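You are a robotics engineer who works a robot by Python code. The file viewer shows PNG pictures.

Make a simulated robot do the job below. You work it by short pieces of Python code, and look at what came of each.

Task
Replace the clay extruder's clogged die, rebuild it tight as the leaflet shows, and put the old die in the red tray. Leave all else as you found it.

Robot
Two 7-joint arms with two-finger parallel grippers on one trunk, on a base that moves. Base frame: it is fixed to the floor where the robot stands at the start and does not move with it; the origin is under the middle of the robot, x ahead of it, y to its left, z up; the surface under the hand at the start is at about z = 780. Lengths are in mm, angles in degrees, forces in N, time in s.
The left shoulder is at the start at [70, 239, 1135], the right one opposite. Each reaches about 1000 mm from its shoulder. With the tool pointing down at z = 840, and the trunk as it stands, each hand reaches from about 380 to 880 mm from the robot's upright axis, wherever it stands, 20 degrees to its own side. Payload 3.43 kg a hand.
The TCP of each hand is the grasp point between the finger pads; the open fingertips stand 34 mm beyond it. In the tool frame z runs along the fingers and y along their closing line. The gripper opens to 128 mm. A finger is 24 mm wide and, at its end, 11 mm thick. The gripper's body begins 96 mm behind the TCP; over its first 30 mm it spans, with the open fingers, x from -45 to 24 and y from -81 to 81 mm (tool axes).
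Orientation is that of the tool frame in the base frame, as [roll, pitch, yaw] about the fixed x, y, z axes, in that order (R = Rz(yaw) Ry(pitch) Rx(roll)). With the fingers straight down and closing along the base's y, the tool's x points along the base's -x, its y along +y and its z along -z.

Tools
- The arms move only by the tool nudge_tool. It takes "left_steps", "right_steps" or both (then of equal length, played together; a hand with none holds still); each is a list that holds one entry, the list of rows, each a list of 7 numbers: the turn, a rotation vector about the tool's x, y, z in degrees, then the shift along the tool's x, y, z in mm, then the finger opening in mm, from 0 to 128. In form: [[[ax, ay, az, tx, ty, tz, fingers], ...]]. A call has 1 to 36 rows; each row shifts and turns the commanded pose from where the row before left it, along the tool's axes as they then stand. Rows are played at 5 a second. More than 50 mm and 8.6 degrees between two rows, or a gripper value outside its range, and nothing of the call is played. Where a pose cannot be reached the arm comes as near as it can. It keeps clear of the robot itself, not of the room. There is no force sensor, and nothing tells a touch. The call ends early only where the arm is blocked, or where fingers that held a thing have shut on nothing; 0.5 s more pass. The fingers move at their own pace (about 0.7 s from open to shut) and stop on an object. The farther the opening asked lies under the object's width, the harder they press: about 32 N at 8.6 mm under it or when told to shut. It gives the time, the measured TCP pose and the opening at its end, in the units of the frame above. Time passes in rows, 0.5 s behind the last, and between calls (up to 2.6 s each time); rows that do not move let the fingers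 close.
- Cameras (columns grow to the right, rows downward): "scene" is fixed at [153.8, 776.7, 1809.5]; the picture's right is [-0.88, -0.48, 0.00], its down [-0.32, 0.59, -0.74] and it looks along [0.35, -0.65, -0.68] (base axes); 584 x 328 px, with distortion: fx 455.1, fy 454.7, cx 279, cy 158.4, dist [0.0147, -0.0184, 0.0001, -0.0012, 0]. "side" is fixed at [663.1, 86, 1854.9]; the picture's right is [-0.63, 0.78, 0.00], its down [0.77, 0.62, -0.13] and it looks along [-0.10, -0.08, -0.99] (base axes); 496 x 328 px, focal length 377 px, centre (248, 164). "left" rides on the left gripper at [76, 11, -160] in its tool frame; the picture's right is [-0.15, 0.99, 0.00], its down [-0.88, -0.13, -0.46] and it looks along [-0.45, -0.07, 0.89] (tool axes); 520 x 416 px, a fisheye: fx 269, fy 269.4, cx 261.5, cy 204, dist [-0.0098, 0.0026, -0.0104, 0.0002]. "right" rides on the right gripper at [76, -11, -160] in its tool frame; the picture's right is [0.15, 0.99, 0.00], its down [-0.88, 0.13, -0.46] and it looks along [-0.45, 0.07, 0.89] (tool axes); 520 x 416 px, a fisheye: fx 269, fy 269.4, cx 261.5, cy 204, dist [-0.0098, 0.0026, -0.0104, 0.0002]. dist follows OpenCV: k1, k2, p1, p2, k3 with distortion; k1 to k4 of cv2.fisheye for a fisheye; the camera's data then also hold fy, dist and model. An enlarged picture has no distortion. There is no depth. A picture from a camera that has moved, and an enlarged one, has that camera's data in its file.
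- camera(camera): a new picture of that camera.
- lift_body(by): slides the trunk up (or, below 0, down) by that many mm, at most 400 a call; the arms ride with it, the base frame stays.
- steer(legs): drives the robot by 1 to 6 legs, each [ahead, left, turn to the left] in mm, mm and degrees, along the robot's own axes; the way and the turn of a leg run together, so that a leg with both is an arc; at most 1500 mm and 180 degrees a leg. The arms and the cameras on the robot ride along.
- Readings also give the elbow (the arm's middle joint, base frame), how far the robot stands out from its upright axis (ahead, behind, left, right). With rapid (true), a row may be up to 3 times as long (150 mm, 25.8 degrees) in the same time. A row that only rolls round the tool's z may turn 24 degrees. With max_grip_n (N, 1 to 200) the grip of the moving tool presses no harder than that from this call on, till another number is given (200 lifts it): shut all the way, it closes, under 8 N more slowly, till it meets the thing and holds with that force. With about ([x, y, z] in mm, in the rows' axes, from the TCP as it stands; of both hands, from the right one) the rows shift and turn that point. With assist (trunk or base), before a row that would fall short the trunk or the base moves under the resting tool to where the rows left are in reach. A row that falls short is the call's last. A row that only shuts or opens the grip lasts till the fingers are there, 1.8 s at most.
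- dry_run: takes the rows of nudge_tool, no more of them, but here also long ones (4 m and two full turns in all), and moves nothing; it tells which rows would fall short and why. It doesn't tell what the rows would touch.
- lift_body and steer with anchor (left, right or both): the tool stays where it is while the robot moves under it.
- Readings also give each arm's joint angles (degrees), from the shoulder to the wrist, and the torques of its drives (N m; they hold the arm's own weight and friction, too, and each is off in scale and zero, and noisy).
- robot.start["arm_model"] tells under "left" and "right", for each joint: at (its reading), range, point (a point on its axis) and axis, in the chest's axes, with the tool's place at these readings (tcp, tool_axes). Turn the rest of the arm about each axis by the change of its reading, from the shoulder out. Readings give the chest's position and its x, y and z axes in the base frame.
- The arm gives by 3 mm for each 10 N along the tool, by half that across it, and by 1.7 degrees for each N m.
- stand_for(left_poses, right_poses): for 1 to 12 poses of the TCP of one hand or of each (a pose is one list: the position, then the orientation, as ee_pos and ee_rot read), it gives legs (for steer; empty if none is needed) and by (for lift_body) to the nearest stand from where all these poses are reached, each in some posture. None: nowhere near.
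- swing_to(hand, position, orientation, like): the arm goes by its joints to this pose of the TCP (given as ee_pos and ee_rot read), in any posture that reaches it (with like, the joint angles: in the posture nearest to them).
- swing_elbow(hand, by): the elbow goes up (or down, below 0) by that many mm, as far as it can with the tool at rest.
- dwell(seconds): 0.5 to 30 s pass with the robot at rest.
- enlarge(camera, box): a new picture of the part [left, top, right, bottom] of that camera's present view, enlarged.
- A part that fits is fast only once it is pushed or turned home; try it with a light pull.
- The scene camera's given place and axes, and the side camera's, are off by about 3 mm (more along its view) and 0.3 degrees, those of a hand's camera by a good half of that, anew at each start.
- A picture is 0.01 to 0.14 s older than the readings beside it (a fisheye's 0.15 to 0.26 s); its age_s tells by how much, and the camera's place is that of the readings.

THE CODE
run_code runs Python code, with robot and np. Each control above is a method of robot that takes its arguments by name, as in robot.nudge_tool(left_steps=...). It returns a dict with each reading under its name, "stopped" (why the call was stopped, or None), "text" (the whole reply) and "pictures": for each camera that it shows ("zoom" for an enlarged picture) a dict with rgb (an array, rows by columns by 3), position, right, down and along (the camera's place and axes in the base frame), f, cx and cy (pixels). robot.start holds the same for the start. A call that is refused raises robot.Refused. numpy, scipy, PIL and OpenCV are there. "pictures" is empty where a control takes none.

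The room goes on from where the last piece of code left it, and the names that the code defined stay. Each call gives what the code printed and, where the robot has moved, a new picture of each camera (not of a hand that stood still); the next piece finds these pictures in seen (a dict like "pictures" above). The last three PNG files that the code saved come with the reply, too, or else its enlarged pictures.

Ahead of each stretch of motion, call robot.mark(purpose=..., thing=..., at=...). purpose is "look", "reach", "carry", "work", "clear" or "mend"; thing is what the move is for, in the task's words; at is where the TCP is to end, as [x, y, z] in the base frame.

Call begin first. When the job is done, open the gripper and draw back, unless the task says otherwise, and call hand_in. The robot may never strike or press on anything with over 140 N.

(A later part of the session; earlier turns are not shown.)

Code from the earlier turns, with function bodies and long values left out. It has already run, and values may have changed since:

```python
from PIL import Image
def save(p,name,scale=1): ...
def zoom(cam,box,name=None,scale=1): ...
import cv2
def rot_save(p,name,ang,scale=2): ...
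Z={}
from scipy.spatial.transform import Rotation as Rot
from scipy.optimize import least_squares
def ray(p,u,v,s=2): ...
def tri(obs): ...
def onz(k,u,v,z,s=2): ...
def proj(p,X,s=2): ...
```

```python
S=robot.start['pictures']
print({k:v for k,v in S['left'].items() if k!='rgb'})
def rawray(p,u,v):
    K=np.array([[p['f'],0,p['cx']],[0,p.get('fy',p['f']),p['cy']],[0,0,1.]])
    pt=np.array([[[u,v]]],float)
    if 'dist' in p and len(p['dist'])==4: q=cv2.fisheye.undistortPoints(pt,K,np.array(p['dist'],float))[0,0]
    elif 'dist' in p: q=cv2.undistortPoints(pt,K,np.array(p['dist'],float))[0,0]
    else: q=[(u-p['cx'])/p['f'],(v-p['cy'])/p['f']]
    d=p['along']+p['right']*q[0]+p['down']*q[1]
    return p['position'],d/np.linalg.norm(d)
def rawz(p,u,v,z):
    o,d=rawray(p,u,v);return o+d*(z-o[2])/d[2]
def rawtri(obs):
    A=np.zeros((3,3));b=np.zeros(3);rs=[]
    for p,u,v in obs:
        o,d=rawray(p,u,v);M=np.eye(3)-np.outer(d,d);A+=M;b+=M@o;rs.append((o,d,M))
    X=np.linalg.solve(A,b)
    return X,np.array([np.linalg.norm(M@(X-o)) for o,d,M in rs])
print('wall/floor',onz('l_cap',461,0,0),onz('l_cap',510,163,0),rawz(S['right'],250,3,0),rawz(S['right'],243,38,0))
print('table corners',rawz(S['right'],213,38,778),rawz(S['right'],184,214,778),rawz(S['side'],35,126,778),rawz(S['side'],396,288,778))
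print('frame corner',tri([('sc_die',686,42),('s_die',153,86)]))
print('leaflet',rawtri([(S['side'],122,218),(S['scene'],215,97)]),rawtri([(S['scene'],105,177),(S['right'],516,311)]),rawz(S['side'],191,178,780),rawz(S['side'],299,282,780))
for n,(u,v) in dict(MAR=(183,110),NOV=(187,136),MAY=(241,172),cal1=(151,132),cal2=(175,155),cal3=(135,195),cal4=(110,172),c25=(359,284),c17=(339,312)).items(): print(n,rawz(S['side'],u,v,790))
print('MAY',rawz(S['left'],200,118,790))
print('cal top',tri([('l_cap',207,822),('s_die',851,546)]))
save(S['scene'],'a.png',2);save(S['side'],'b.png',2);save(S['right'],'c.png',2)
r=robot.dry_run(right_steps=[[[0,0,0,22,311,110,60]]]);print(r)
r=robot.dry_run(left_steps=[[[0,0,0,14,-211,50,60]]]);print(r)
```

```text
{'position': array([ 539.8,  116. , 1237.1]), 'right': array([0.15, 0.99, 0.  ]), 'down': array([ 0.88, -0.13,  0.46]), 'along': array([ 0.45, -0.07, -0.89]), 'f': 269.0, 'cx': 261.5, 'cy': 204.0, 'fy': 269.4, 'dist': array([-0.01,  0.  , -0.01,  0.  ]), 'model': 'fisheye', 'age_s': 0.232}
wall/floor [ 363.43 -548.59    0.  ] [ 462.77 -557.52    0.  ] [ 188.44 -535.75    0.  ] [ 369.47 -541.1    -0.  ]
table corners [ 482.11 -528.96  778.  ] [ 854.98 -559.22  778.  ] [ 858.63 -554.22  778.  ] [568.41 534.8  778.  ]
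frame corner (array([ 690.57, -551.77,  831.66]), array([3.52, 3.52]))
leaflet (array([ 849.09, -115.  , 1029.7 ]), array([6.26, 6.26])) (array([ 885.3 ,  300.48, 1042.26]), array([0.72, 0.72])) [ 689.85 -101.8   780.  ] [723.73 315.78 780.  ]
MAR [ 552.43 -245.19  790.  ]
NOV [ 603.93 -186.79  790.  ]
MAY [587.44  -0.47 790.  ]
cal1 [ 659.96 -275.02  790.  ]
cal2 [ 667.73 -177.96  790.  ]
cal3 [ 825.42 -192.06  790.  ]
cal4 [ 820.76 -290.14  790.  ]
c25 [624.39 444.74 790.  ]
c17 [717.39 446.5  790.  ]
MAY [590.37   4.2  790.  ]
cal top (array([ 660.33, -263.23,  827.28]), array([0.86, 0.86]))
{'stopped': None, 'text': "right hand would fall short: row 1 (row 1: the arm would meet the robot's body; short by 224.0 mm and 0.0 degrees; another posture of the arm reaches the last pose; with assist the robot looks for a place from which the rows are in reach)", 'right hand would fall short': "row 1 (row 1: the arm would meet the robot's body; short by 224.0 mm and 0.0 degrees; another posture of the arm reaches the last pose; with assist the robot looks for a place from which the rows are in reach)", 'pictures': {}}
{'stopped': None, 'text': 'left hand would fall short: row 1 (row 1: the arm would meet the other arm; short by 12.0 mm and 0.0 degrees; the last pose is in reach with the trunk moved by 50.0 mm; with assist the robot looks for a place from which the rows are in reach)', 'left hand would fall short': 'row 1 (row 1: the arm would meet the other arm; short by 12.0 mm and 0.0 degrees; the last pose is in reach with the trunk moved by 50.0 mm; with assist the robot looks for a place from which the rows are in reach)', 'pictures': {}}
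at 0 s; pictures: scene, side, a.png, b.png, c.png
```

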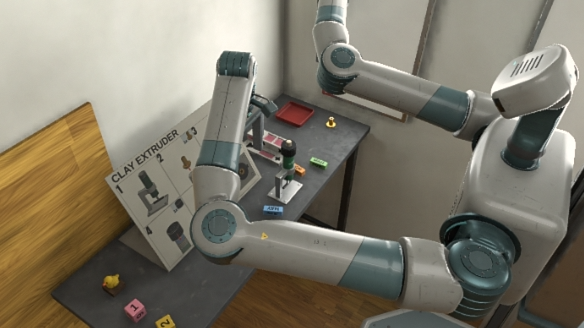

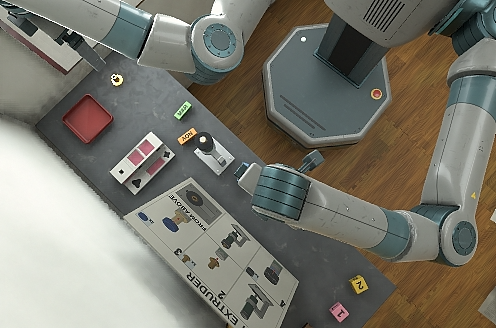

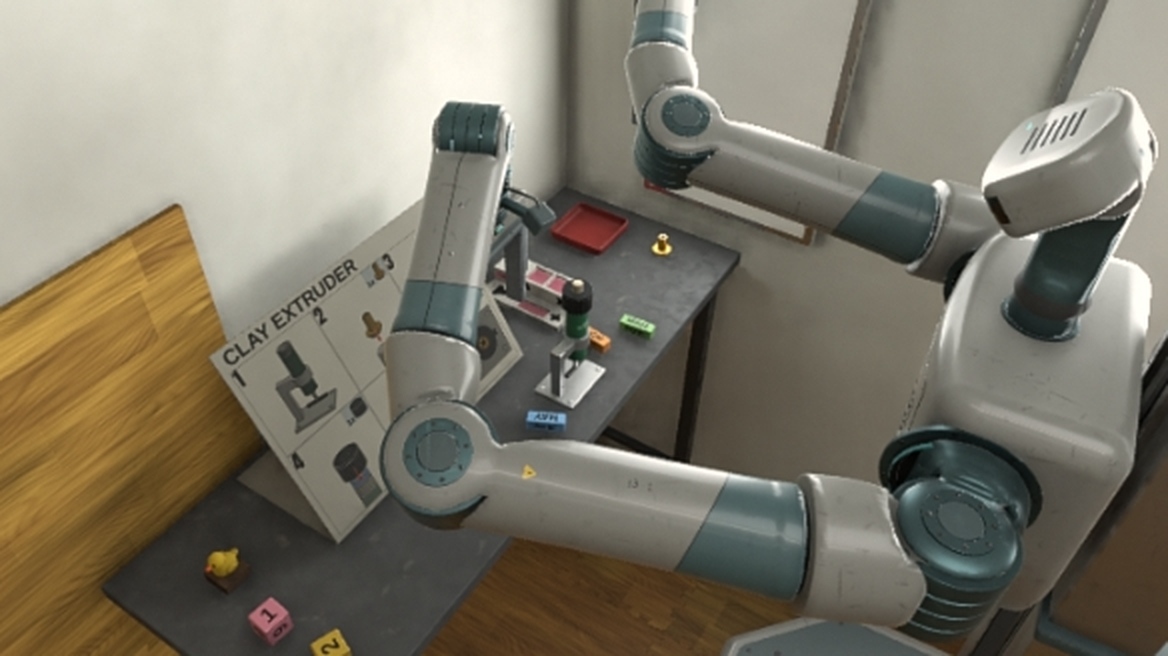

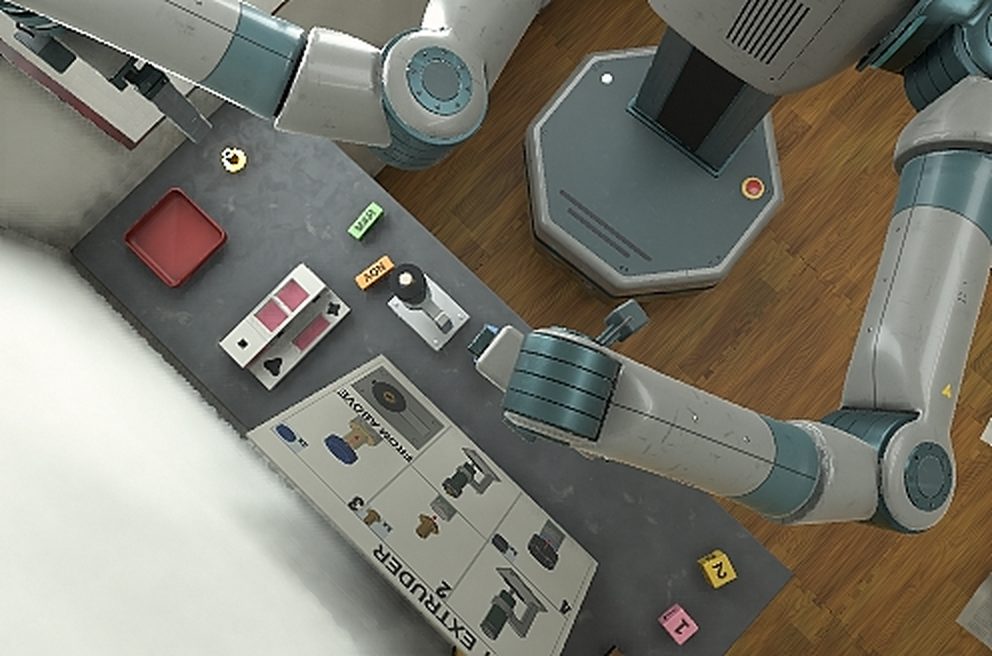

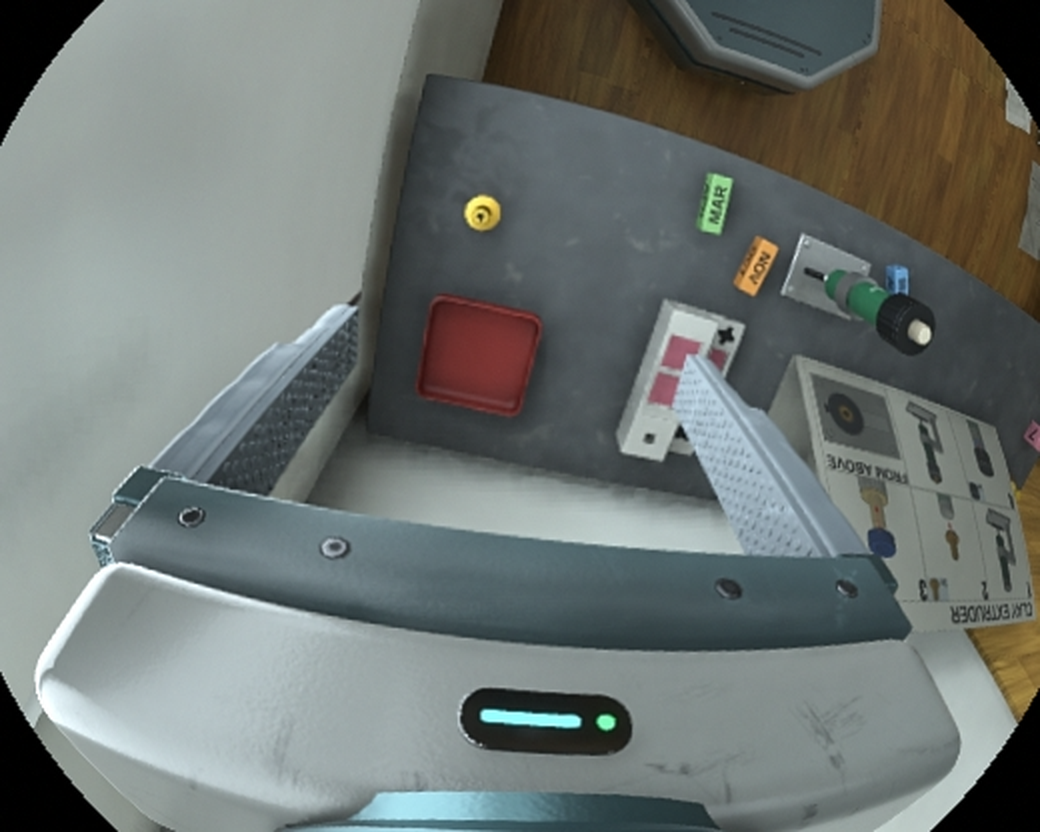

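```python
AM=robot.start['arm_model']
def fk(h,q):
    m=AM[h];R=np.eye(3);t=np.zeros(3);pts=[]
    for i in range(7):
        p=np.array(m['point'][i]);a=np.array(m['axis'][i]);a=a/np.linalg.norm(a)
        pts.append(R@p+t)
        Ri=Rot.from_rotvec(a*np.radians(q[i]-m['at'][i])).as_matrix()
        t=R@(p-Ri@p)+t;R=R@Ri
    return R@np.array(m['tcp'])+t,R@np.array(m['tool_axes']).T,pts
def Rdown(yaw): return Rot.from_euler('xyz',[180,0,yaw],degrees=True).as_matrix()
def ik(h,P,R,q3,chest,q0):
    def f(x):
        q=np.r_[x[:2],q3,x[2:]];p,r,_=fk(h,q)
        return np.r_[p+chest-P,300*Rot.from_matrix(r@R.T).as_rotvec()]
    s=least_squares(f,np.r_[q0[:2],q0[3:]]);q=np.r_[s.x[:2],q3,s.x[2:]]
    return q,fk(h,q)[2][3]+chest,s.cost
for dz in (0,200,300):
  for name,P in dict(start=[622,-417,1129],exthigh=[600,-106,1030],ext=[600,-106,975],die=[608,-457,830],tray=[748,-439,830]).items():
    q=np.array(AM['right']['at']);out=[]
    for q3 in (70,45,20,0,-20,-45,-70):
        q,e,c=ik('right',np.array(P),Rdown(180),q3,np.array([6,0,1135+dz]),q)
        out.append(f"{q3}: j2 {q[1]:.0f} j5 {q[4]:.0f} j6 {q[5]:.0f} ey {e[1]:.0f}")
    print(dz,name,' | '.join(out))
```

```text
0 start 70: j2 -17 j5 -98 j6 -114 ey -144 | 45: j2 -9 j5 -79 j6 -133 ey -199 | 20: j2 6 j5 -43 j6 -153 ey -297 | 0: j2 20 j5 13 j6 -158 ey -389 | -20: j2 34 j5 56 j6 -148 ey -467 | -45: j2 45 j5 80 j6 -132 ey -526 | -70: j2 51 j5 93 j6 -119 ey -551
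0 exthigh 70: j2 -54 j5 -93 j6 -110 ey 88 | 45: j2 -47 j5 -82 j6 -124 ey 61 | 20: j2 -34 j5 -63 j6 -143 ey -7 | 0: j2 -18 j5 -23 j6 -157 ey -104 | -20: j2 -1 j5 42 j6 -153 ey -222 | -45: j2 16 j5 77 j6 -131 ey -337 | -70: j2 25 j5 93 j6 -110 ey -396
0 ext 70: j2 -55 j5 -89 j6 -106 ey 93 | 45: j2 -49 j5 -79 j6 -120 ey 67 | 20: j2 -35 j5 -61 j6 -138 ey -0 | 0: j2 -19 j5 -24 j6 -153 ey -99 | -20: j2 -1 j5 35 j6 -150 ey -221 | -45: j2 17 j5 71 j6 -129 ey -340 | -70: j2 26 j5 88 j6 -108 ey -400
0 die 70: j2 -15 j5 -70 j6 -104 ey -157 | 45: j2 -5 j5 -47 j6 -123 ey -222 | 20: j2 12 j5 -7 j6 -135 ey -339 | 0: j2 29 j5 29 j6 -131 ey -446 | -20: j2 43 j5 53 j6 -119 ey -525 | -45: j2 55 j5 70 j6 -104 ey -576 | -70: j2 60 j5 80 j6 -92 ey -595
0 tray 70: j2 -6 j5 -68 j6 -96 ey -223 | 45: j2 -0 j5 -43 j6 -108 ey -259 | 20: j2 9 j5 -14 j6 -114 ey -318 | 0: j2 18 j5 10 j6 -115 ey -371 | -20: j2 26 j5 33 j6 -111 ey -420 | -45: j2 35 j5 56 j6 -102 ey -464 | -70: j2 39 j5 75 j6 -92 ey -487
200 start 70: j2 -20 j5 -81 j6 -107 ey -124 | 45: j2 -10 j5 -60 j6 -127 ey -185 | 20: j2 7 j5 -21 j6 -144 ey -300 | 0: j2 23 j5 25 j6 -143 ey -410 | -20: j2 38 j5 55 j6 -131 ey -496 | -45: j2 50 j5 74 j6 -115 ey -555 | -70: j2 56 j5 85 j6 -102 ey -578
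200 exthigh 70: j2 -55 j5 -79 j6 -94 ey 93 | 45: j2 -49 j5 -68 j6 -108 ey 67 | 20: j2 -35 j5 -51 j6 -125 ey 0 | 0: j2 -19 j5 -22 j6 -137 ey -99 | -20: j2 -1 j5 19 j6 -138 ey -221 | -45: j2 17 j5 54 j6 -122 ey -341 | -70: j2 26 j5 72 j6 -103 ey -400
200 ext 70: j2 -54 j5 -74 j6 -90 ey 88 | 45: j2 -48 j5 -64 j6 -103 ey 61 | 20: j2 -35 j5 -46 j6 -119 ey -6 | 0: j2 -19 j5 -20 j6 -130 ey -103 | -20: j2 -1 j5 15 j6 -131 ey -221 | -45: j2 16 j5 48 j6 -118 ey -338 | -70: j2 26 j5 67 j6 -100 ey -396
200 die 70: j2 -12 j5 -51 j6 -91 ey -182 | 45: j2 -4 j5 -29 j6 -103 ey -236 | 20: j2 11 j5 -1 j6 -109 ey -330 | 0: j2 24 j5 22 j6 -106 ey -415 | -20: j2 36 j5 41 j6 -98 ey -484 | -45: j2 47 j5 58 j6 -86 ey -537 | -70: j2 52 j5 70 j6 -74 ey -560
200 tray 70: j2 3 j5 -59 j6 -77 ey -292 | 45: j2 6 j5 -35 j6 -83 ey -308 | 20: j2 11 j5 -10 j6 -86 ey -333 | 0: j2 16 j5 9 j6 -86 ey -356 | -20: j2 20 j5 28 j6 -84 ey -377 | -45: j2 25 j5 51 j6 -79 ey -399 | -70: j2 28 j5 72 j6 -74 ey -412
300 start 70: j2 -19 j5 -71 j6 -103 ey -126 | 45: j2 -10 j5 -49 j6 -121 ey -186 | 20: j2 7 j5 -13 j6 -135 ey -300 | 0: j2 23 j5 24 j6 -132 ey -408 | -20: j2 38 j5 50 j6 -121 ey -494 | -45: j2 50 j5 68 j6 -106 ey -553 | -70: j2 56 j5 79 j6 -93 ey -576
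300 exthigh 70: j2 -53 j5 -71 j6 -86 ey 82 | 45: j2 -46 j5 -61 j6 -99 ey 54 | 20: j2 -33 j5 -43 j6 -114 ey -13 | 0: j2 -18 j5 -19 j6 -125 ey -108 | -20: j2 -1 j5 13 j6 -126 ey -222 | -45: j2 16 j5 44 j6 -114 ey -334 | -70: j2 25 j5 62 j6 -97 ey -391
300 ext 70: j2 -50 j5 -68 j6 -82 ey 71 | 45: j2 -44 j5 -57 j6 -94 ey 42 | 20: j2 -32 j5 -39 j6 -108 ey -25 | 0: j2 -17 j5 -17 j6 -117 ey -115 | -20: j2 -1 j5 10 j6 -118 ey -222 | -45: j2 15 j5 39 j6 -108 ey -328 | -70: j2 24 j5 58 j6 -93 ey -383
300 die 70: j2 -7 j5 -46 j6 -80 ey -215 | 45: j2 -1 j5 -25 j6 -89 ey -257 | 20: j2 10 j5 -1 j6 -93 ey -328 | 0: j2 21 j5 19 j6 -91 ey -392 | -20: j2 31 j5 36 j6 -85 ey -448 | -45: j2 40 j5 53 j6 -76 ey -496 | -70: j2 45 j5 68 j6 -65 ey -520
300 tray 70: j2 10 j5 -59 j6 -62 ey -347 | 45: j2 11 j5 -35 j6 -64 ey -347 | 20: j2 13 j5 -11 j6 -65 ey -347 | 0: j2 14 j5 9 j6 -65 ey -347 | -20: j2 16 j5 28 j6 -64 ey -347 | -45: j2 18 j5 51 j6 -63 ey -347 | -70: j2 19 j5 75 j6 -61 ey -347
at 0 s; pictures: none, as the robot has not moved
```

```python
Z['lf1']=zoom('left',[120,150,210,240]);Z['lf2']=zoom('left',[320,135,410,225])
Z['rf1']=zoom('right',[115,135,205,225]);Z['rf2']=zoom('right',[315,155,405,245])
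def montage(ks,name,s=2,cols=2):
    ims=[Image.fromarray((Z[k] if isinstance(k,str) else k)['rgb'].astype('uint8')) for k in ks]
    ims=[i.resize((int(i.width*s),int(i.height*s)),Image.LANCZOS) for i in ims]
    w=max(i.width for i in ims);h=max(i.height for i in ims);rows=(len(ims)+cols-1)//cols
    M=Image.new('RGB',(w*cols,h*rows))
    for n,i in enumerate(ims): M.paste(i,((n%cols)*w,(n//cols)*h))
    M.save(name)
def pose(r,h): return np.array(r[h+'_ee_pos'],float),Rot.from_euler('xyz',r[h+'_ee_rot'],degrees=True).as_matrix()
def overlay(p,curves,s=2,closed=True):
    im=cv2.resize(p['rgb'].astype('uint8'),None,fx=s,fy=s,interpolation=cv2.INTER_CUBIC)
    for c in curves:
        uv=proj(p,c,s);cv2.polylines(im,[np.round((uv-0.5)*16).astype('int32')],closed,(255,0,0),1,cv2.LINE_AA,4)
    return im
for h,ks,nm in (('left',['lf1','lf2'],'a.png'),('right',['rf1','rf2'],'b.png')):
    P,R=pose(robot.start,h)
    cs=[np.array([[12,s*64,34],[-12,s*64,34],[-12,s*64,0],[12,s*64,0]])@R.T+P for s in (1,-1)]
    Image.fromarray(np.hstack([overlay(Z[k],cs,1.5) for k in ks])).save(nm)
ch=np.array([6,0,1135+230.])
qa,e,c=ik('right',np.array([622,-417,1129]),Rdown(180),68,ch,np.array(AM['right']['at']));print(qa,e)
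qb,e,c=ik('right',np.array([735,-320,1020]),Rdown(205),-35,ch,np.array([70,20,-35,50,40,-105,40]));print(qb,e,c)
for t in np.linspace(0,1,9):
    p,R,pts=fk('right',qa+(qb-qa)*t)
    g=np.array([[x,y,z] for x in(-45,24) for y in(-85,85) for z in(-130,34)]+[[100,-11,-160]])@R.T+p+ch
    print(p+ch,R[:,2],'elbow',pts[3]+ch,'min y',g[:,1].min().round(),'max x',g[:,0].max().round())
print(robot.dry_run(left_steps=[[[0,0,0,0,-20,20,60]]]))
```

```text
[  75.09  -19.23   68.     92.63  -76.37 -107.21  -68.64] [ 474.56 -127.04 1272.84]
[  56.9    24.96  -35.     66.19   44.78 -108.13   -6.25] [ 417.93 -403.27 1173.31] 6.338392919782255e-26
[ 622. -417. 1129.] [ 0. -0. -1.] elbow [ 474.56 -127.04 1272.84] min y -502.0 max x 667.0
[ 685.93 -450.45 1186.86] [ 0.23 -0.12 -0.97] elbow [ 480.15 -164.07 1260.69] min y -539.0 max x 740.0
[ 739.59 -457.44 1240.54] [ 0.4  -0.18 -0.9 ] elbow [ 481.82 -200.3  1248.2 ] min y -549.0 max x 795.0
[ 782.55 -439.37 1275.03] [ 0.51 -0.19 -0.84] elbow [ 479.81 -235.66 1235.4 ] min y -532.0 max x 843.0
[ 812.97 -404.37 1279.22] [ 0.56 -0.16 -0.81] elbow [ 474.29 -270.19 1222.38] min y -497.0 max x 881.0
[ 827.22 -364.5  1248.96] [ 0.53 -0.1  -0.84] elbow [ 465.35 -304.04 1209.31] min y -455.0 max x 904.0
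[ 820.83 -332.   1188.03] [ 0.42 -0.05 -0.91] elbow [ 453.01 -337.4  1196.48] min y -421.0 max x 904.0
[ 790.31 -315.89 1106.99] [ 0.24 -0.02 -0.97] elbow [ 437.22 -370.44 1184.29] min y -403.0 max x 875.0
[ 735. -320. 1020.] [ 0. -0. -1.] elbow [ 417.93 -403.27 1173.31] min y -407.0 max x 812.0
{'stopped': None, 'text': 'every row is in reach', 'every row is in reach': '', 'pictures': {}}
at 0 s; pictures: scene, side, a.png, b.png
```

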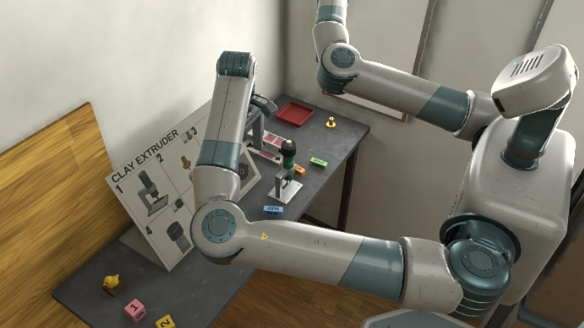

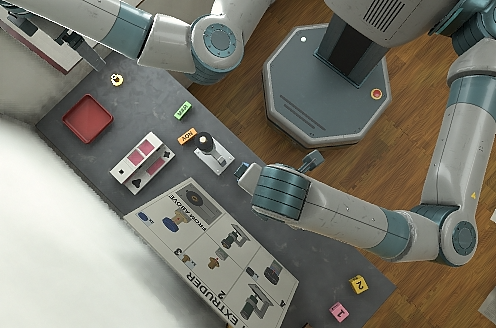

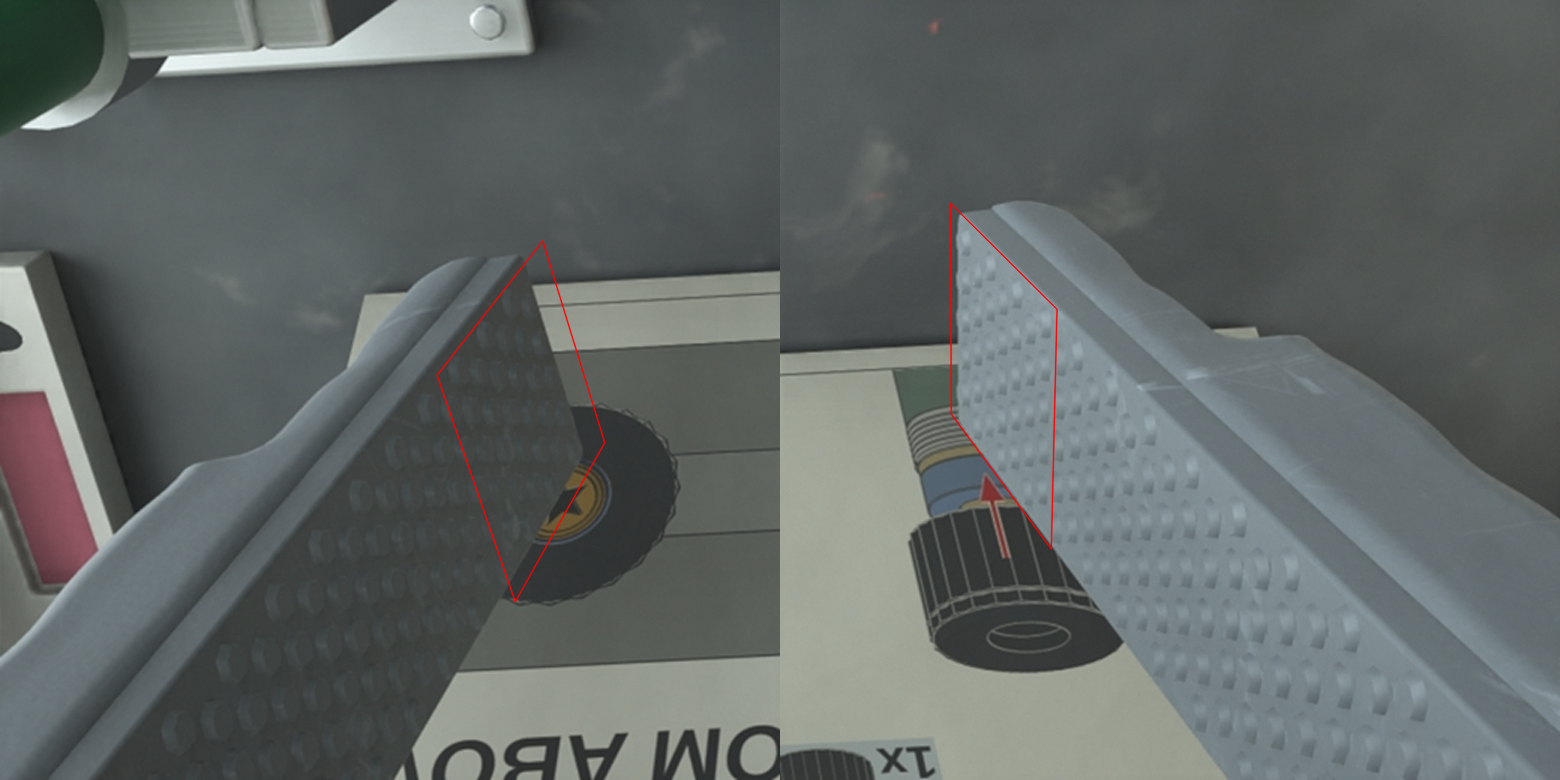

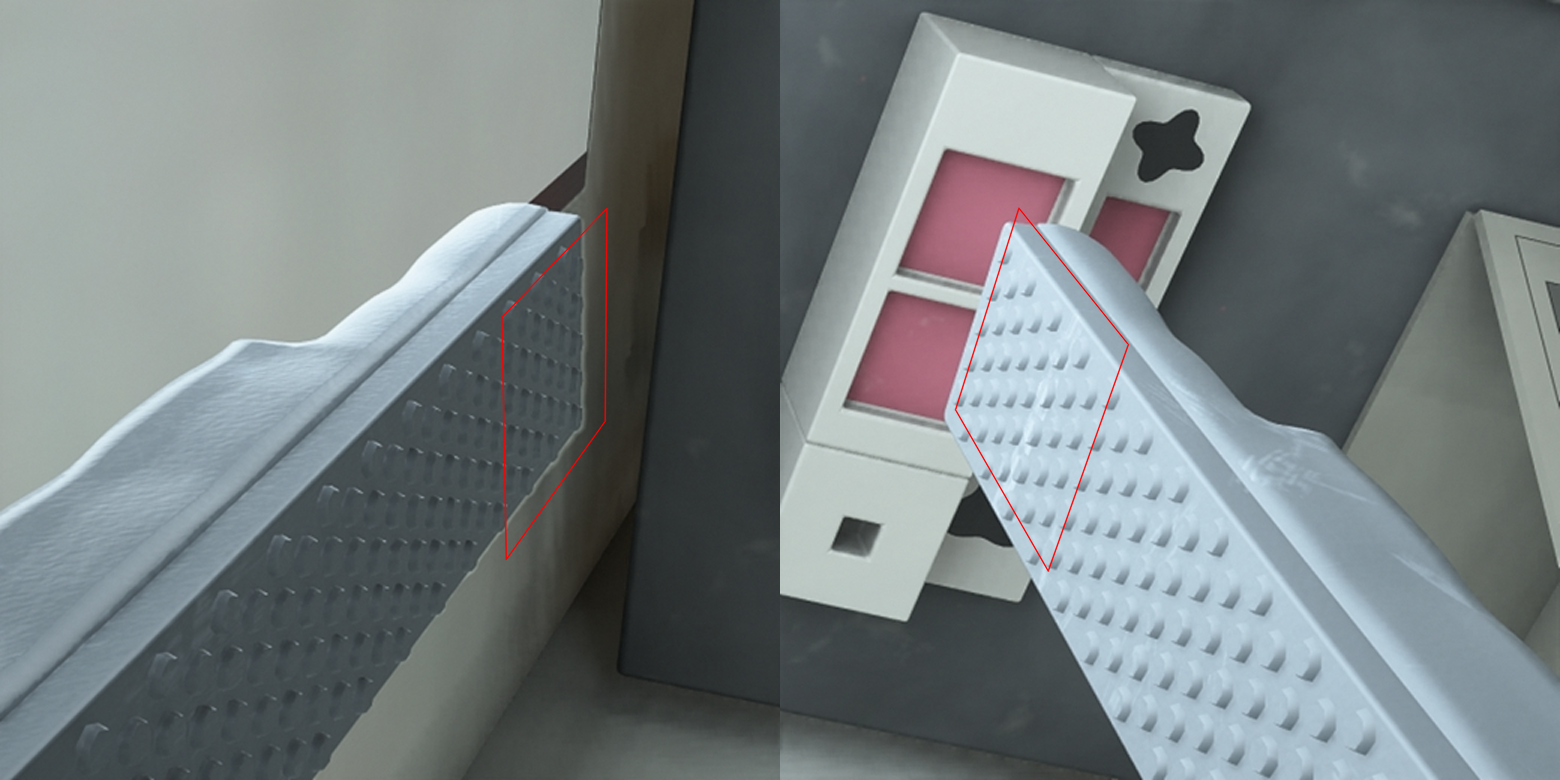

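```python
G=np.array([[x,y,z] for x in(-45,24) for y in(-85,85) for z in(-140,-96)]+[[x,y,34] for x in(-12,12) for y in(-76,76)]+[[100,-11,-160]])
def wallgap(P):
    P=np.atleast_2d(P)
    return (P[:,1]-(-552-(P[:,0]-690)*0.08)).min(), ((880+(P[:,1]+557)*0.08)-P[:,0]).min()
def swingcheck(h,qa,qb,ch,verbose=False):
    a=[];
    for t in np.linspace(0,1,17):
        p,R,pts=fk(h,qa+(qb-qa)*t);g=G@R.T+p+ch
        a.append([*wallgap(g),wallgap(pts[3]+ch)[0],g[:,2].min(),-np.degrees(np.arccos(min(1,-R[2,2])))])
        if verbose: print(p+ch,np.array(a[-1]))
    return np.min(a,0)
q00=np.array(AM['right']['at'])
for nm,qs in (('anch',qa),('free',q00)):
  for P in ([700,-320,940],[660,-320,900],[720,-300,980],[620,-320,900]):
    for q3 in (-10,-25):
        qb,e,c=ik('right',np.array(P),Rdown(200),q3,ch,np.array([60,20,-35,60,40,-105,0]))
        print(nm,P,q3,qb.round(),e.round(),swingcheck('right',qs,qb,ch).round())
```

```text
anch [700, -320, 940] -10 [  42.   14.  -10.   71.   18. -112.  -15.] [ 376. -338. 1080.] [ 22.  81. 189. 906. -22.]
anch [700, -320, 940] -25 [  45.   22.  -25.   71.   34. -107.   -5.] [ 377. -388. 1104.] [  9.  47. 139. 906. -31.]
anch [660, -320, 900] -10 [  35.   15.  -10.   78.   20. -111.  -13.] [ 335. -347. 1045.] [ 11. 104. 176. 866. -23.]
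anch [660, -320, 900] -25 [  38.   24.  -25.   78.   35. -105.   -2.] [ 338. -403. 1072.] [ -5.  66. 121. 866. -32.]
anch [720, -300, 980] -10 [  47.   12.  -10.   69.   17. -115.  -15.] [ 402. -321. 1104.] [ 32.  73. 208. 946. -22.]
anch [720, -300, 980] -25 [  50.   20.  -25.   69.   34. -110.   -4.] [ 402. -370. 1125.] [ 20.  42. 159. 946. -30.]
anch [620, -320, 900] -10 [  30.   17.  -10.   88.   22. -114.  -10.] [ 303. -361. 1026.] [ -0. 132. 160. 866. -24.]
anch [620, -320, 900] -25 [  33.   27.  -25.   88.   37. -108.    2.] [ 308. -424. 1059.] [-20.  91.  97. 866. -33.]
free [700, -320, 940] -10 [  42.   14.  -10.   71.   18. -112.  -15.] [ 376. -338. 1080.] [  6.  73. 189. 906. -24.]
free [700, -320, 940] -25 [  45.   22.  -25.   71.   34. -107.   -5.] [ 377. -388. 1104.] [-12.  42. 139. 906. -32.]
free [660, -320, 900] -10 [  35.   15.  -10.   78.   20. -111.  -13.] [ 335. -347. 1045.] [ -6.  93. 176. 866. -24.]
free [660, -320, 900] -25 [  38.   24.  -25.   78.   35. -105.   -2.] [ 338. -403. 1072.] [-26.  59. 121. 866. -34.]
free [720, -300, 980] -10 [  47.   12.  -10.   69.   17. -115.  -15.] [ 402. -321. 1104.] [ 18.  67. 208. 946. -23.]
free [720, -300, 980] -25 [  50.   20.  -25.   69.   34. -110.   -4.] [ 402. -370. 1125.] [  2.  39. 159. 946. -32.]
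free [620, -320, 900] -10 [  30.   17.  -10.   88.   22. -114.  -10.] [ 303. -361. 1026.] [-18. 121. 160. 866. -25.]
free [620, -320, 900] -25 [  33.   27.  -25.   88.   37. -108.    2.] [ 308. -424. 1059.] [-43.  83.  97. 866. -36.]
at 0 s; pictures: none, as the robot has not moved
```

```python
LAST=robot.start
def show(r):
    global LAST
    LAST=r
    print('t',r.get('t'),'stopped',r['stopped'])
    for h in('left','right'):
        print(h,r[h+'_ee_pos'],r[h+'_ee_rot'],'open',r[h+'_opening'],'\n   q',r[h+'_joint angles'],'elbow',r[h+'_elbow'],'\n   tq',r[h+'_joint torques'])
    print('chest',r['chest position'],r['robot x, y, heading'])
    ex=[k for k in r if k not in robot.start]
    if ex: print({k:r[k] for k in ex})
robot.mark(purpose='reach',thing='extruder cap',at=[600,-106,1020])
show(robot.lift_body(by=250,anchor='both'))
```

```text
t 4.2 stopped None
left [614.2, 105.3, 1076.3] [-180.0, -0.1, 179.9] open 127.8 
   q [73.0, 26.4, -75.6, 97.2, 75.5, -98.3, 67.8] elbow [453.4, 401.2, 1273.9] 
   tq [27.79, -0.54, 10.47, 1.67, -0.25, -0.19, 0.15]
right [622.2, -417.2, 1128.6] [-180.0, -0.3, -179.9] open 128.1 
   q [80.2, -21.2, 77.9, 93.6, -81.2, -99.0, -70.8] elbow [475.9, -113.9, 1321.6] 
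   tq [27.98, 0.76, -14.22, 1.74, 0.19, 0.1, 0.35]
chest [6.0, 1.1, 1382.6] [-1.4, -1.5, 0.0]
at 4 s; pictures: scene, side
```

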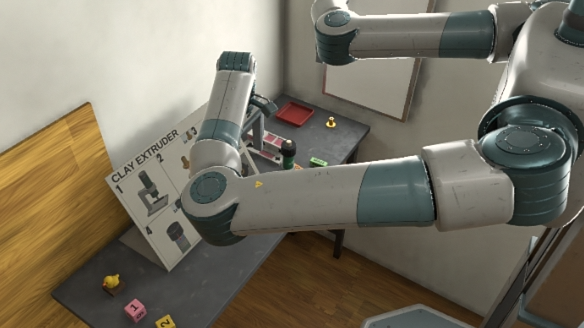

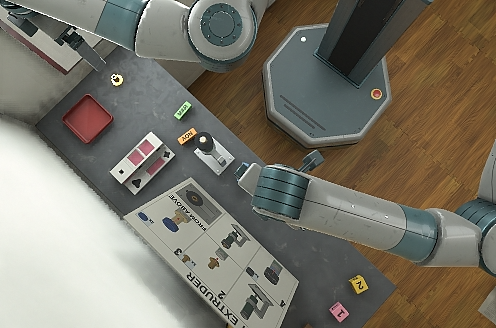

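```python
from scipy.interpolate import CubicSpline, PchipInterpolator
CMD={h:pose(LAST,h) for h in('left','right')}
YAW={'left':180.,'right':180.};OPEN={'left':128.,'right':128.}
def sync(h): CMD[h]=pose(LAST,h)
def ease(t,a=0.3):
    t=np.clip(t,0,1);v=1/(1-a)
    return np.where(t<a,v*t*t/(2*a),np.where(t>1-a,1-v*(1-t)**2/(2*a),v*(t-a/2)))
def path(h,pts,n,yaw=None,op=None,blend=30,oprange=(0,1),yawrange=(0,1),Rend=None,a=0.3):
    """poses along a polyline with rounded corners; yaw is unwrapped"""
    P0,R0=CMD[h];pts=[P0]+[np.array(p,float) for p in pts]
    d=[pts[0]]
    for i in range(1,len(pts)-1):
        A,B,C=pts[i-1:i+2];la=np.linalg.norm(A-B);lc=np.linalg.norm(C-B)
        b=blend[i-1] if np.ndim(blend) else blend
        u=B+(A-B)/la*min(b,la*(0.95 if i==1 else .5));w=B+(C-B)/lc*min(b,lc*(0.95 if i==len(pts)-2 else .5))
        d+=[(1-t)**2*u+2*t*(1-t)*B+t*t*w for t in np.linspace(0,1,12)]
    d=np.array(d+[pts[-1]]);s=np.r_[0,np.cumsum(np.linalg.norm(np.diff(d,axis=0),axis=1)+1e-9)]
    y0=YAW[h];y1=y0 if yaw is None else yaw;o0=OPEN[h];o1=o0 if op is None else op
    e0=Rot.from_matrix(R0@Rdown(y0).T).as_rotvec();e1=np.zeros(3) if Rend is None else Rot.from_matrix(Rend@Rdown(y1).T).as_rotvec()
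    out=[]
    for i in range(1,n+1):
        t=i/n;e=float(ease(t,a));P=np.array([np.interp(e*s[-1],s,d[:,k]) for k in range(3)])
        ey=float(ease((t-yawrange[0])/(yawrange[1]-yawrange[0]),min(a,0.15)));y=y0+(y1-y0)*ey
        R=Rot.from_rotvec(e0+(e1-e0)*e).as_matrix()@Rdown(y)
        o=o0+(o1-o0)*np.clip((t-oprange[0])/(oprange[1]-oprange[0]),0,1)
        out.append((P,R,float(o),y))
    return out
def torows(h,ps):
    P,R=CMD[h];rows=[]
    for P1,R1,o,y in ps:
        rows.append([*np.degrees(Rot.from_matrix(R.T@R1).as_rotvec()),*(R.T@(P1-P)),o]);P,R=P1,R1
    return [[round(float(x),4) for x in r] for r in rows]
def go(left=None,right=None,dry=False,**kw):
    a={}
    for h,ps in(('left',left),('right',right)):
        if ps: a[h+'_steps']=[torows(h,ps)]
    if dry:
        for k,v in a.items():
            v=np.array(v[0]);print(k,len(v),'max rot',np.linalg.norm(v[:,:3],axis=1).max(),'max shift',np.linalg.norm(v[:,3:6],axis=1).max())
        t=robot.dry_run(**a)['text'];print(t);return t
    r=robot.nudge_tool(**a,**kw)
    for h,ps in(('left',left),('right',right)):
        if ps: CMD[h]=ps[-1][:2];OPEN[h]=ps[-1][2];YAW[h]=ps[-1][3]
    show(r);return r
ch=np.array(LAST['chest position'])
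for q3 in(-70,-80,-90): print(ik('left',np.array([600,-106,975]),Rdown(180),q3,ch,np.array(LAST['left_joint angles'])))
pr=path('right',[[730,-325,1005]],12,yaw=200,op=44)
go(right=pr,dry=True)
pl=path('left',[[600,-106,1030]],32,yaw=-45,op=70)
pr=path('right',[[730,-325,1005]],32,yaw=200,op=44)
go(left=pl,right=pr,dry=True)
```

```text
(array([ 59.47,  -2.31, -70.  ,  73.06,  54.54, -98.86,  67.06]), array([ 444.75,  192.54, 1177.83]), np.float64(2.8657382035281133e-22))
(array([ 65.53,  -0.68, -80.  ,  73.06,  63.91, -92.09,  71.11]), array([ 463.16,  203.2 , 1213.  ]), np.float64(5.4859459401007555e-24))
(array([ 71.7 ,  -0.14, -90.  ,  73.06,  72.71, -84.86,  73.98]), array([ 477.77,  206.75, 1250.76]), np.float64(1.748734657474716e-24))
right_steps 12 max rot 1.9526579270317674 max shift 22.398258049455542
every row is in reach
left_steps 32 max rot 8.269500393010452 max shift 9.677674329610396
right_steps 32 max rot 0.7327405202389179 max shift 8.399379367548534
left hand would fall short: row 26, 27, 28, 29 (row 26: the arm would meet the other arm; short by 4.0 mm and 4.0 degrees; another posture of the arm reaches the last pose; with assist the robot looks for a place from which the rows are in reach)
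at 4 s; pictures: scene, side
```

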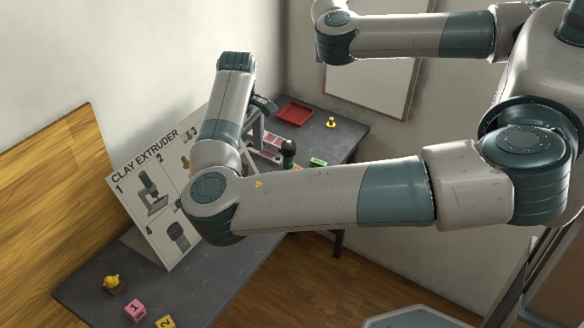

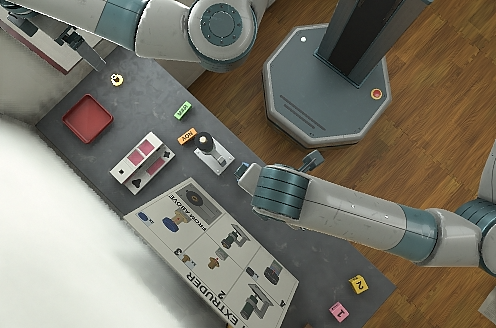

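```python
pl=path('left',[[606,-20,1050]],14,yaw=85,op=95)
pr=path('right',[[730,-325,1005]],14,yaw=200,op=44)
t=go(left=pl,right=pr,dry=True)
if 'every row' in t:
    robot.mark(purpose='reach',thing='extruder cap',at=[600,-106,1020])
    go(left=pl,right=pr)
    ch=np.array(LAST['chest position']);P,R=pose(LAST,'right');q=np.array(LAST['right_joint angles'])
    for q3 in(70,50,30,20,10,0,-20,-40):
        q,e,c=ik('right',P,R,q3,ch,q);print(q,e)
```

```text
left_steps 14 max rot 7.974704504243402 max shift 13.09108516433989
right_steps 14 max rot 1.6723941192195098 max shift 19.198528528509677
every row is in reach
t 8.7 stopped None
left [605.1, -20.7, 1050.9] [-179.8, 0.3, 85.1] open 94.0 
   q [76.2, 12.0, -84.6, 88.3, 76.4, -91.9, -19.3] elbow [480.5, 300.8, 1283.4] 
   tq [28.36, -1.94, 10.49, 0.97, -0.12, -0.15, 0.1]
right [729.2, -325.4, 1007.4] [179.9, 0.2, -159.8] open 44.0 
   q [72.5, -21.8, 78.6, 68.1, -72.8, -88.1, -65.0] elbow [463.7, -111.4, 1266.8] 
   tq [31.02, -0.55, -12.84, 2.27, 0.07, -0.02, 0.36]
chest [7.2, -0.4, 1384.6] [-1.4, -1.5, 0.0]
{"left joints allow a turn about the tool's z of": [150.0, -200.0], "right joints allow a turn about the tool's z of": [230.0, -110.0]}
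[ 67.93 -20.07  70.    66.44 -66.26 -92.4  -62.45] [ 459.19 -121.76 1242.36]
[  59.25  -15.29   50.     66.44  -49.65 -102.58  -56.03] [ 444.14 -151.12 1190.5 ]
[  52.53   -7.42   30.     66.44  -29.69 -110.84  -45.67] [ 428.82 -200.81 1149.76]
[  50.24   -2.51   20.     66.44  -18.25 -113.61  -38.95] [ 421.83 -232.31 1136.51]
[  48.81    2.83   10.     66.44   -6.1  -115.08  -31.5 ] [ 415.81 -266.7  1129.54]
[  48.32    8.36    0.     66.44    6.29 -115.07  -23.8 ] [ 411.15 -302.15 1129.48]
[  50.24   18.93  -20.     66.44   29.52 -110.89   -9.84] [ 406.69 -368.27 1148.97]
[  55.58   27.45  -40.     66.44   48.71 -103.07    0.18] [ 408.32 -418.73 1187.17]
at 9 s; pictures: scene, right, left, side
```

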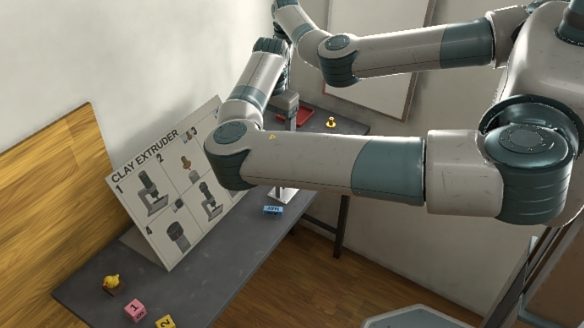

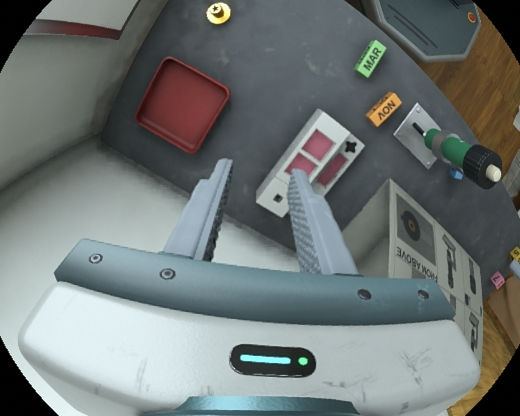

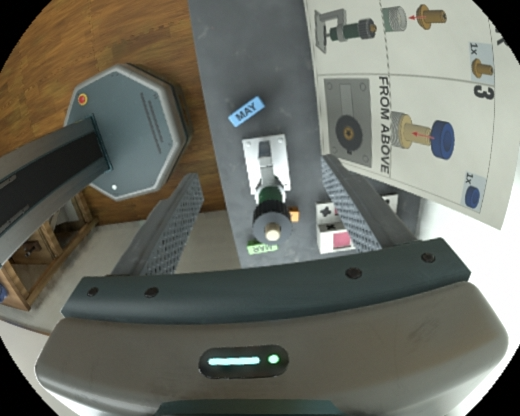

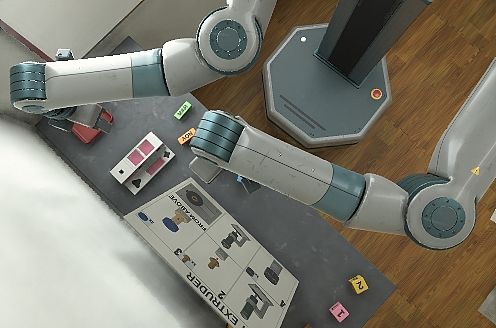

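```python
def shot(key,cam,box,name=None,scale=2):
    p=zoom(cam,box,name,scale);p['cam']=cam
    if cam in('left','right'): p['tool']=pose(LAST,cam)
    p['t']=LAST['t'];Z[key]=p;return p
for k in Z:
    c={'sc':'scene','r':'right','l':'left','s':'side','lf1':'left','lf2':'left','rf1':'right','rf2':'right'}[k.split('_')[0]]
    Z[k]['cam']=c;Z[k]['t']=0
    if c in('left','right'): Z[k]['tool']=pose(robot.start,c)
shot('l2','left',[205,128,325,248],'a.png')
shot('l2cap','left',[228,180,315,267])
shot('r2a','right',[395,100,510,200])
shot('l2leaf','left',[315,70,420,175],'c.png',1.5)
show(robot.swing_elbow(hand='right',by=-135))
shot('r2','right',[395,100,510,200],'b.png')
```

```text
t 10.9 stopped None
left [605.0, -20.8, 1050.8] [-179.8, 0.2, 85.1] open 94.0 
   q [76.2, 12.1, -84.6, 88.4, 76.4, -91.9, -19.3] elbow [480.5, 300.8, 1283.4] 
   tq [27.96, -3.5, 10.85, 0.94, -0.23, -0.11, 0.04]
right [728.6, -326.6, 1007.3] [-180.0, 0.1, -159.8] open 44.0 
   q [50.5, -3.6, 21.8, 68.1, -20.7, -114.2, -40.6] elbow [422.3, -223.1, 1136.5] 
   tq [28.14, 1.13, -4.03, 6.86, 0.16, -0.08, 0.45]
chest [7.6, -1.5, 1383.8] [-1.4, -1.5, 0.0]
at 11 s; pictures: scene, side, a.png, c.png, b.png
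```

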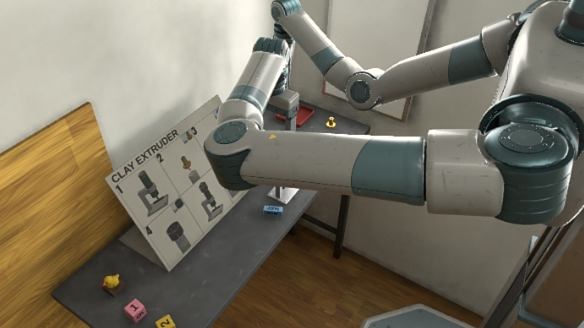

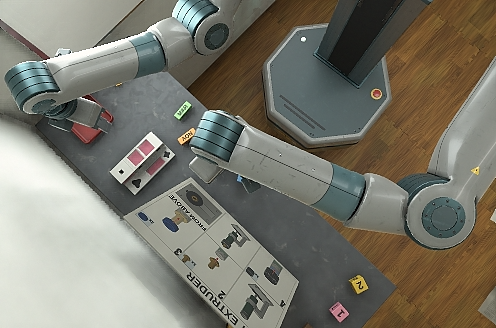

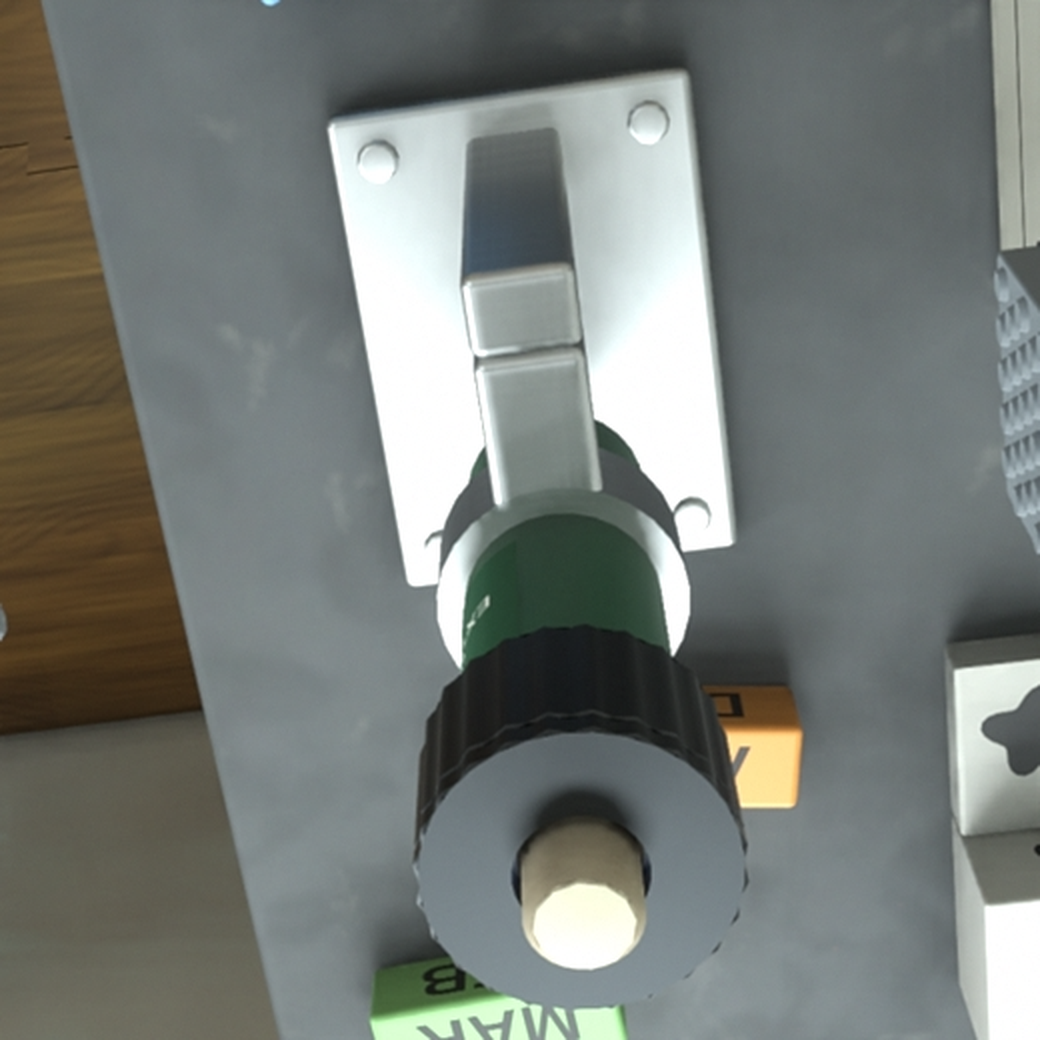

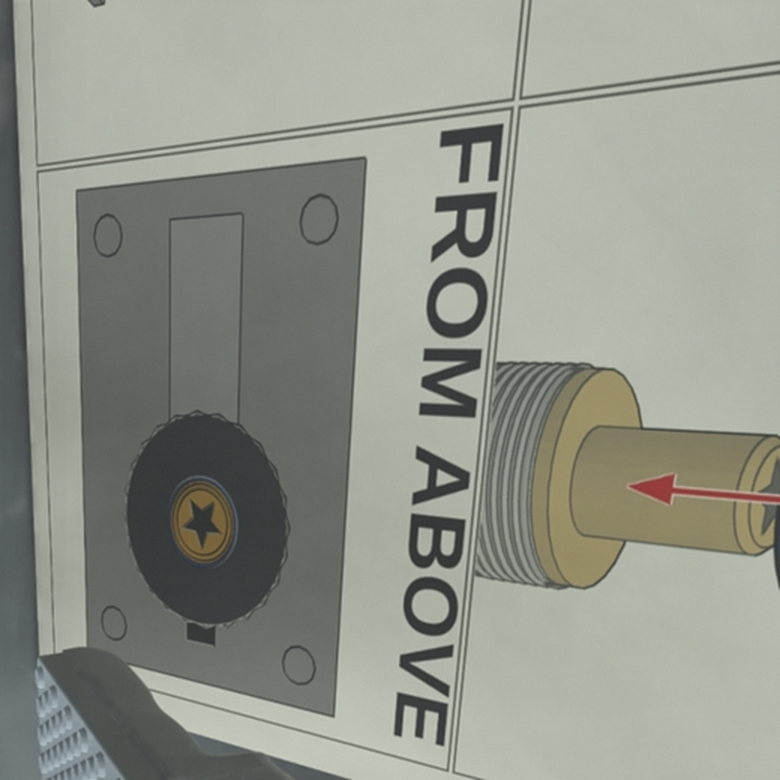

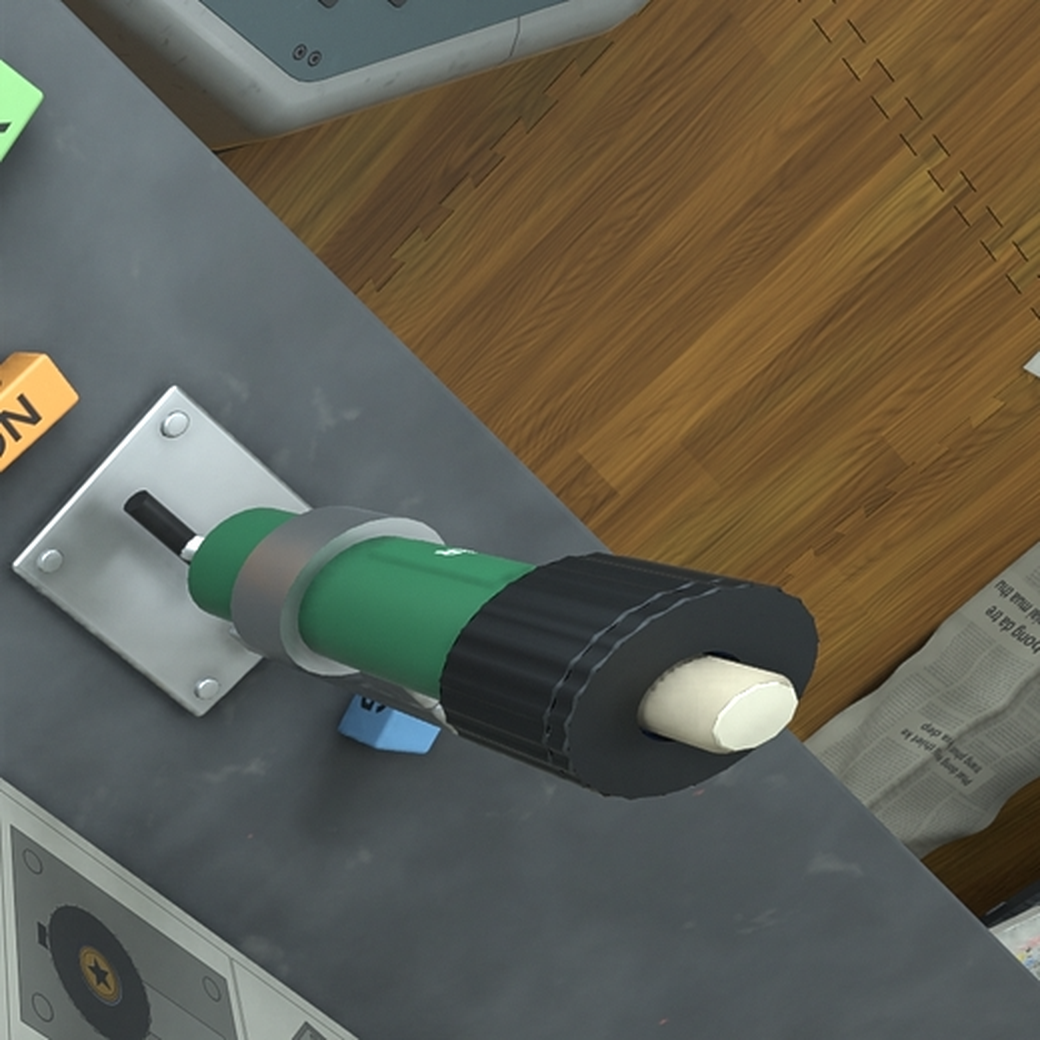

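```python
pl=path('left',[[599.5,-106,1040],[599.5,-106,1012]],20,yaw=-50,op=66,blend=25)
t=go(left=pl,dry=True)
if 'every row' in t:
    robot.mark(purpose='reach',thing='extruder cap',at=[599.5,-106,972])
    go(left=pl)
    shot('l3','left',[195,85,335,225],'a.png')
    shot('r3','right',[395,100,518,205],'b.png')
```

```text
left_steps 20 max rot 7.9412 max shift 7.614314456994799
every row is in reach
t 15.3 stopped None
left [597.9, -108.1, 1012.2] [180.0, 0.0, -49.6] open 65.7 
   q [78.6, 0.7, -94.4, 77.4, 79.5, -83.2, -151.9] elbow [488.4, 209.9, 1295.1] 
   tq [27.9, -2.76, 10.41, 0.06, -0.12, -0.05, 0.11]
right [728.8, -326.7, 1007.0] [179.9, 0.2, -159.9] open 44.0 
   q [50.6, -3.6, 22.0, 68.0, -20.7, -114.1, -40.6] elbow [422.3, -223.1, 1136.5] 
   tq [28.79, 1.05, -4.82, 6.72, 0.11, 0.01, 0.35]
chest [7.7, -1.6, 1383.8] [-1.4, -1.5, 0.0]
{"left joints allow a turn about the tool's z of": [20.0, -340.0]}
at 15 s; pictures: scene, left, side, a.png, b.png
```

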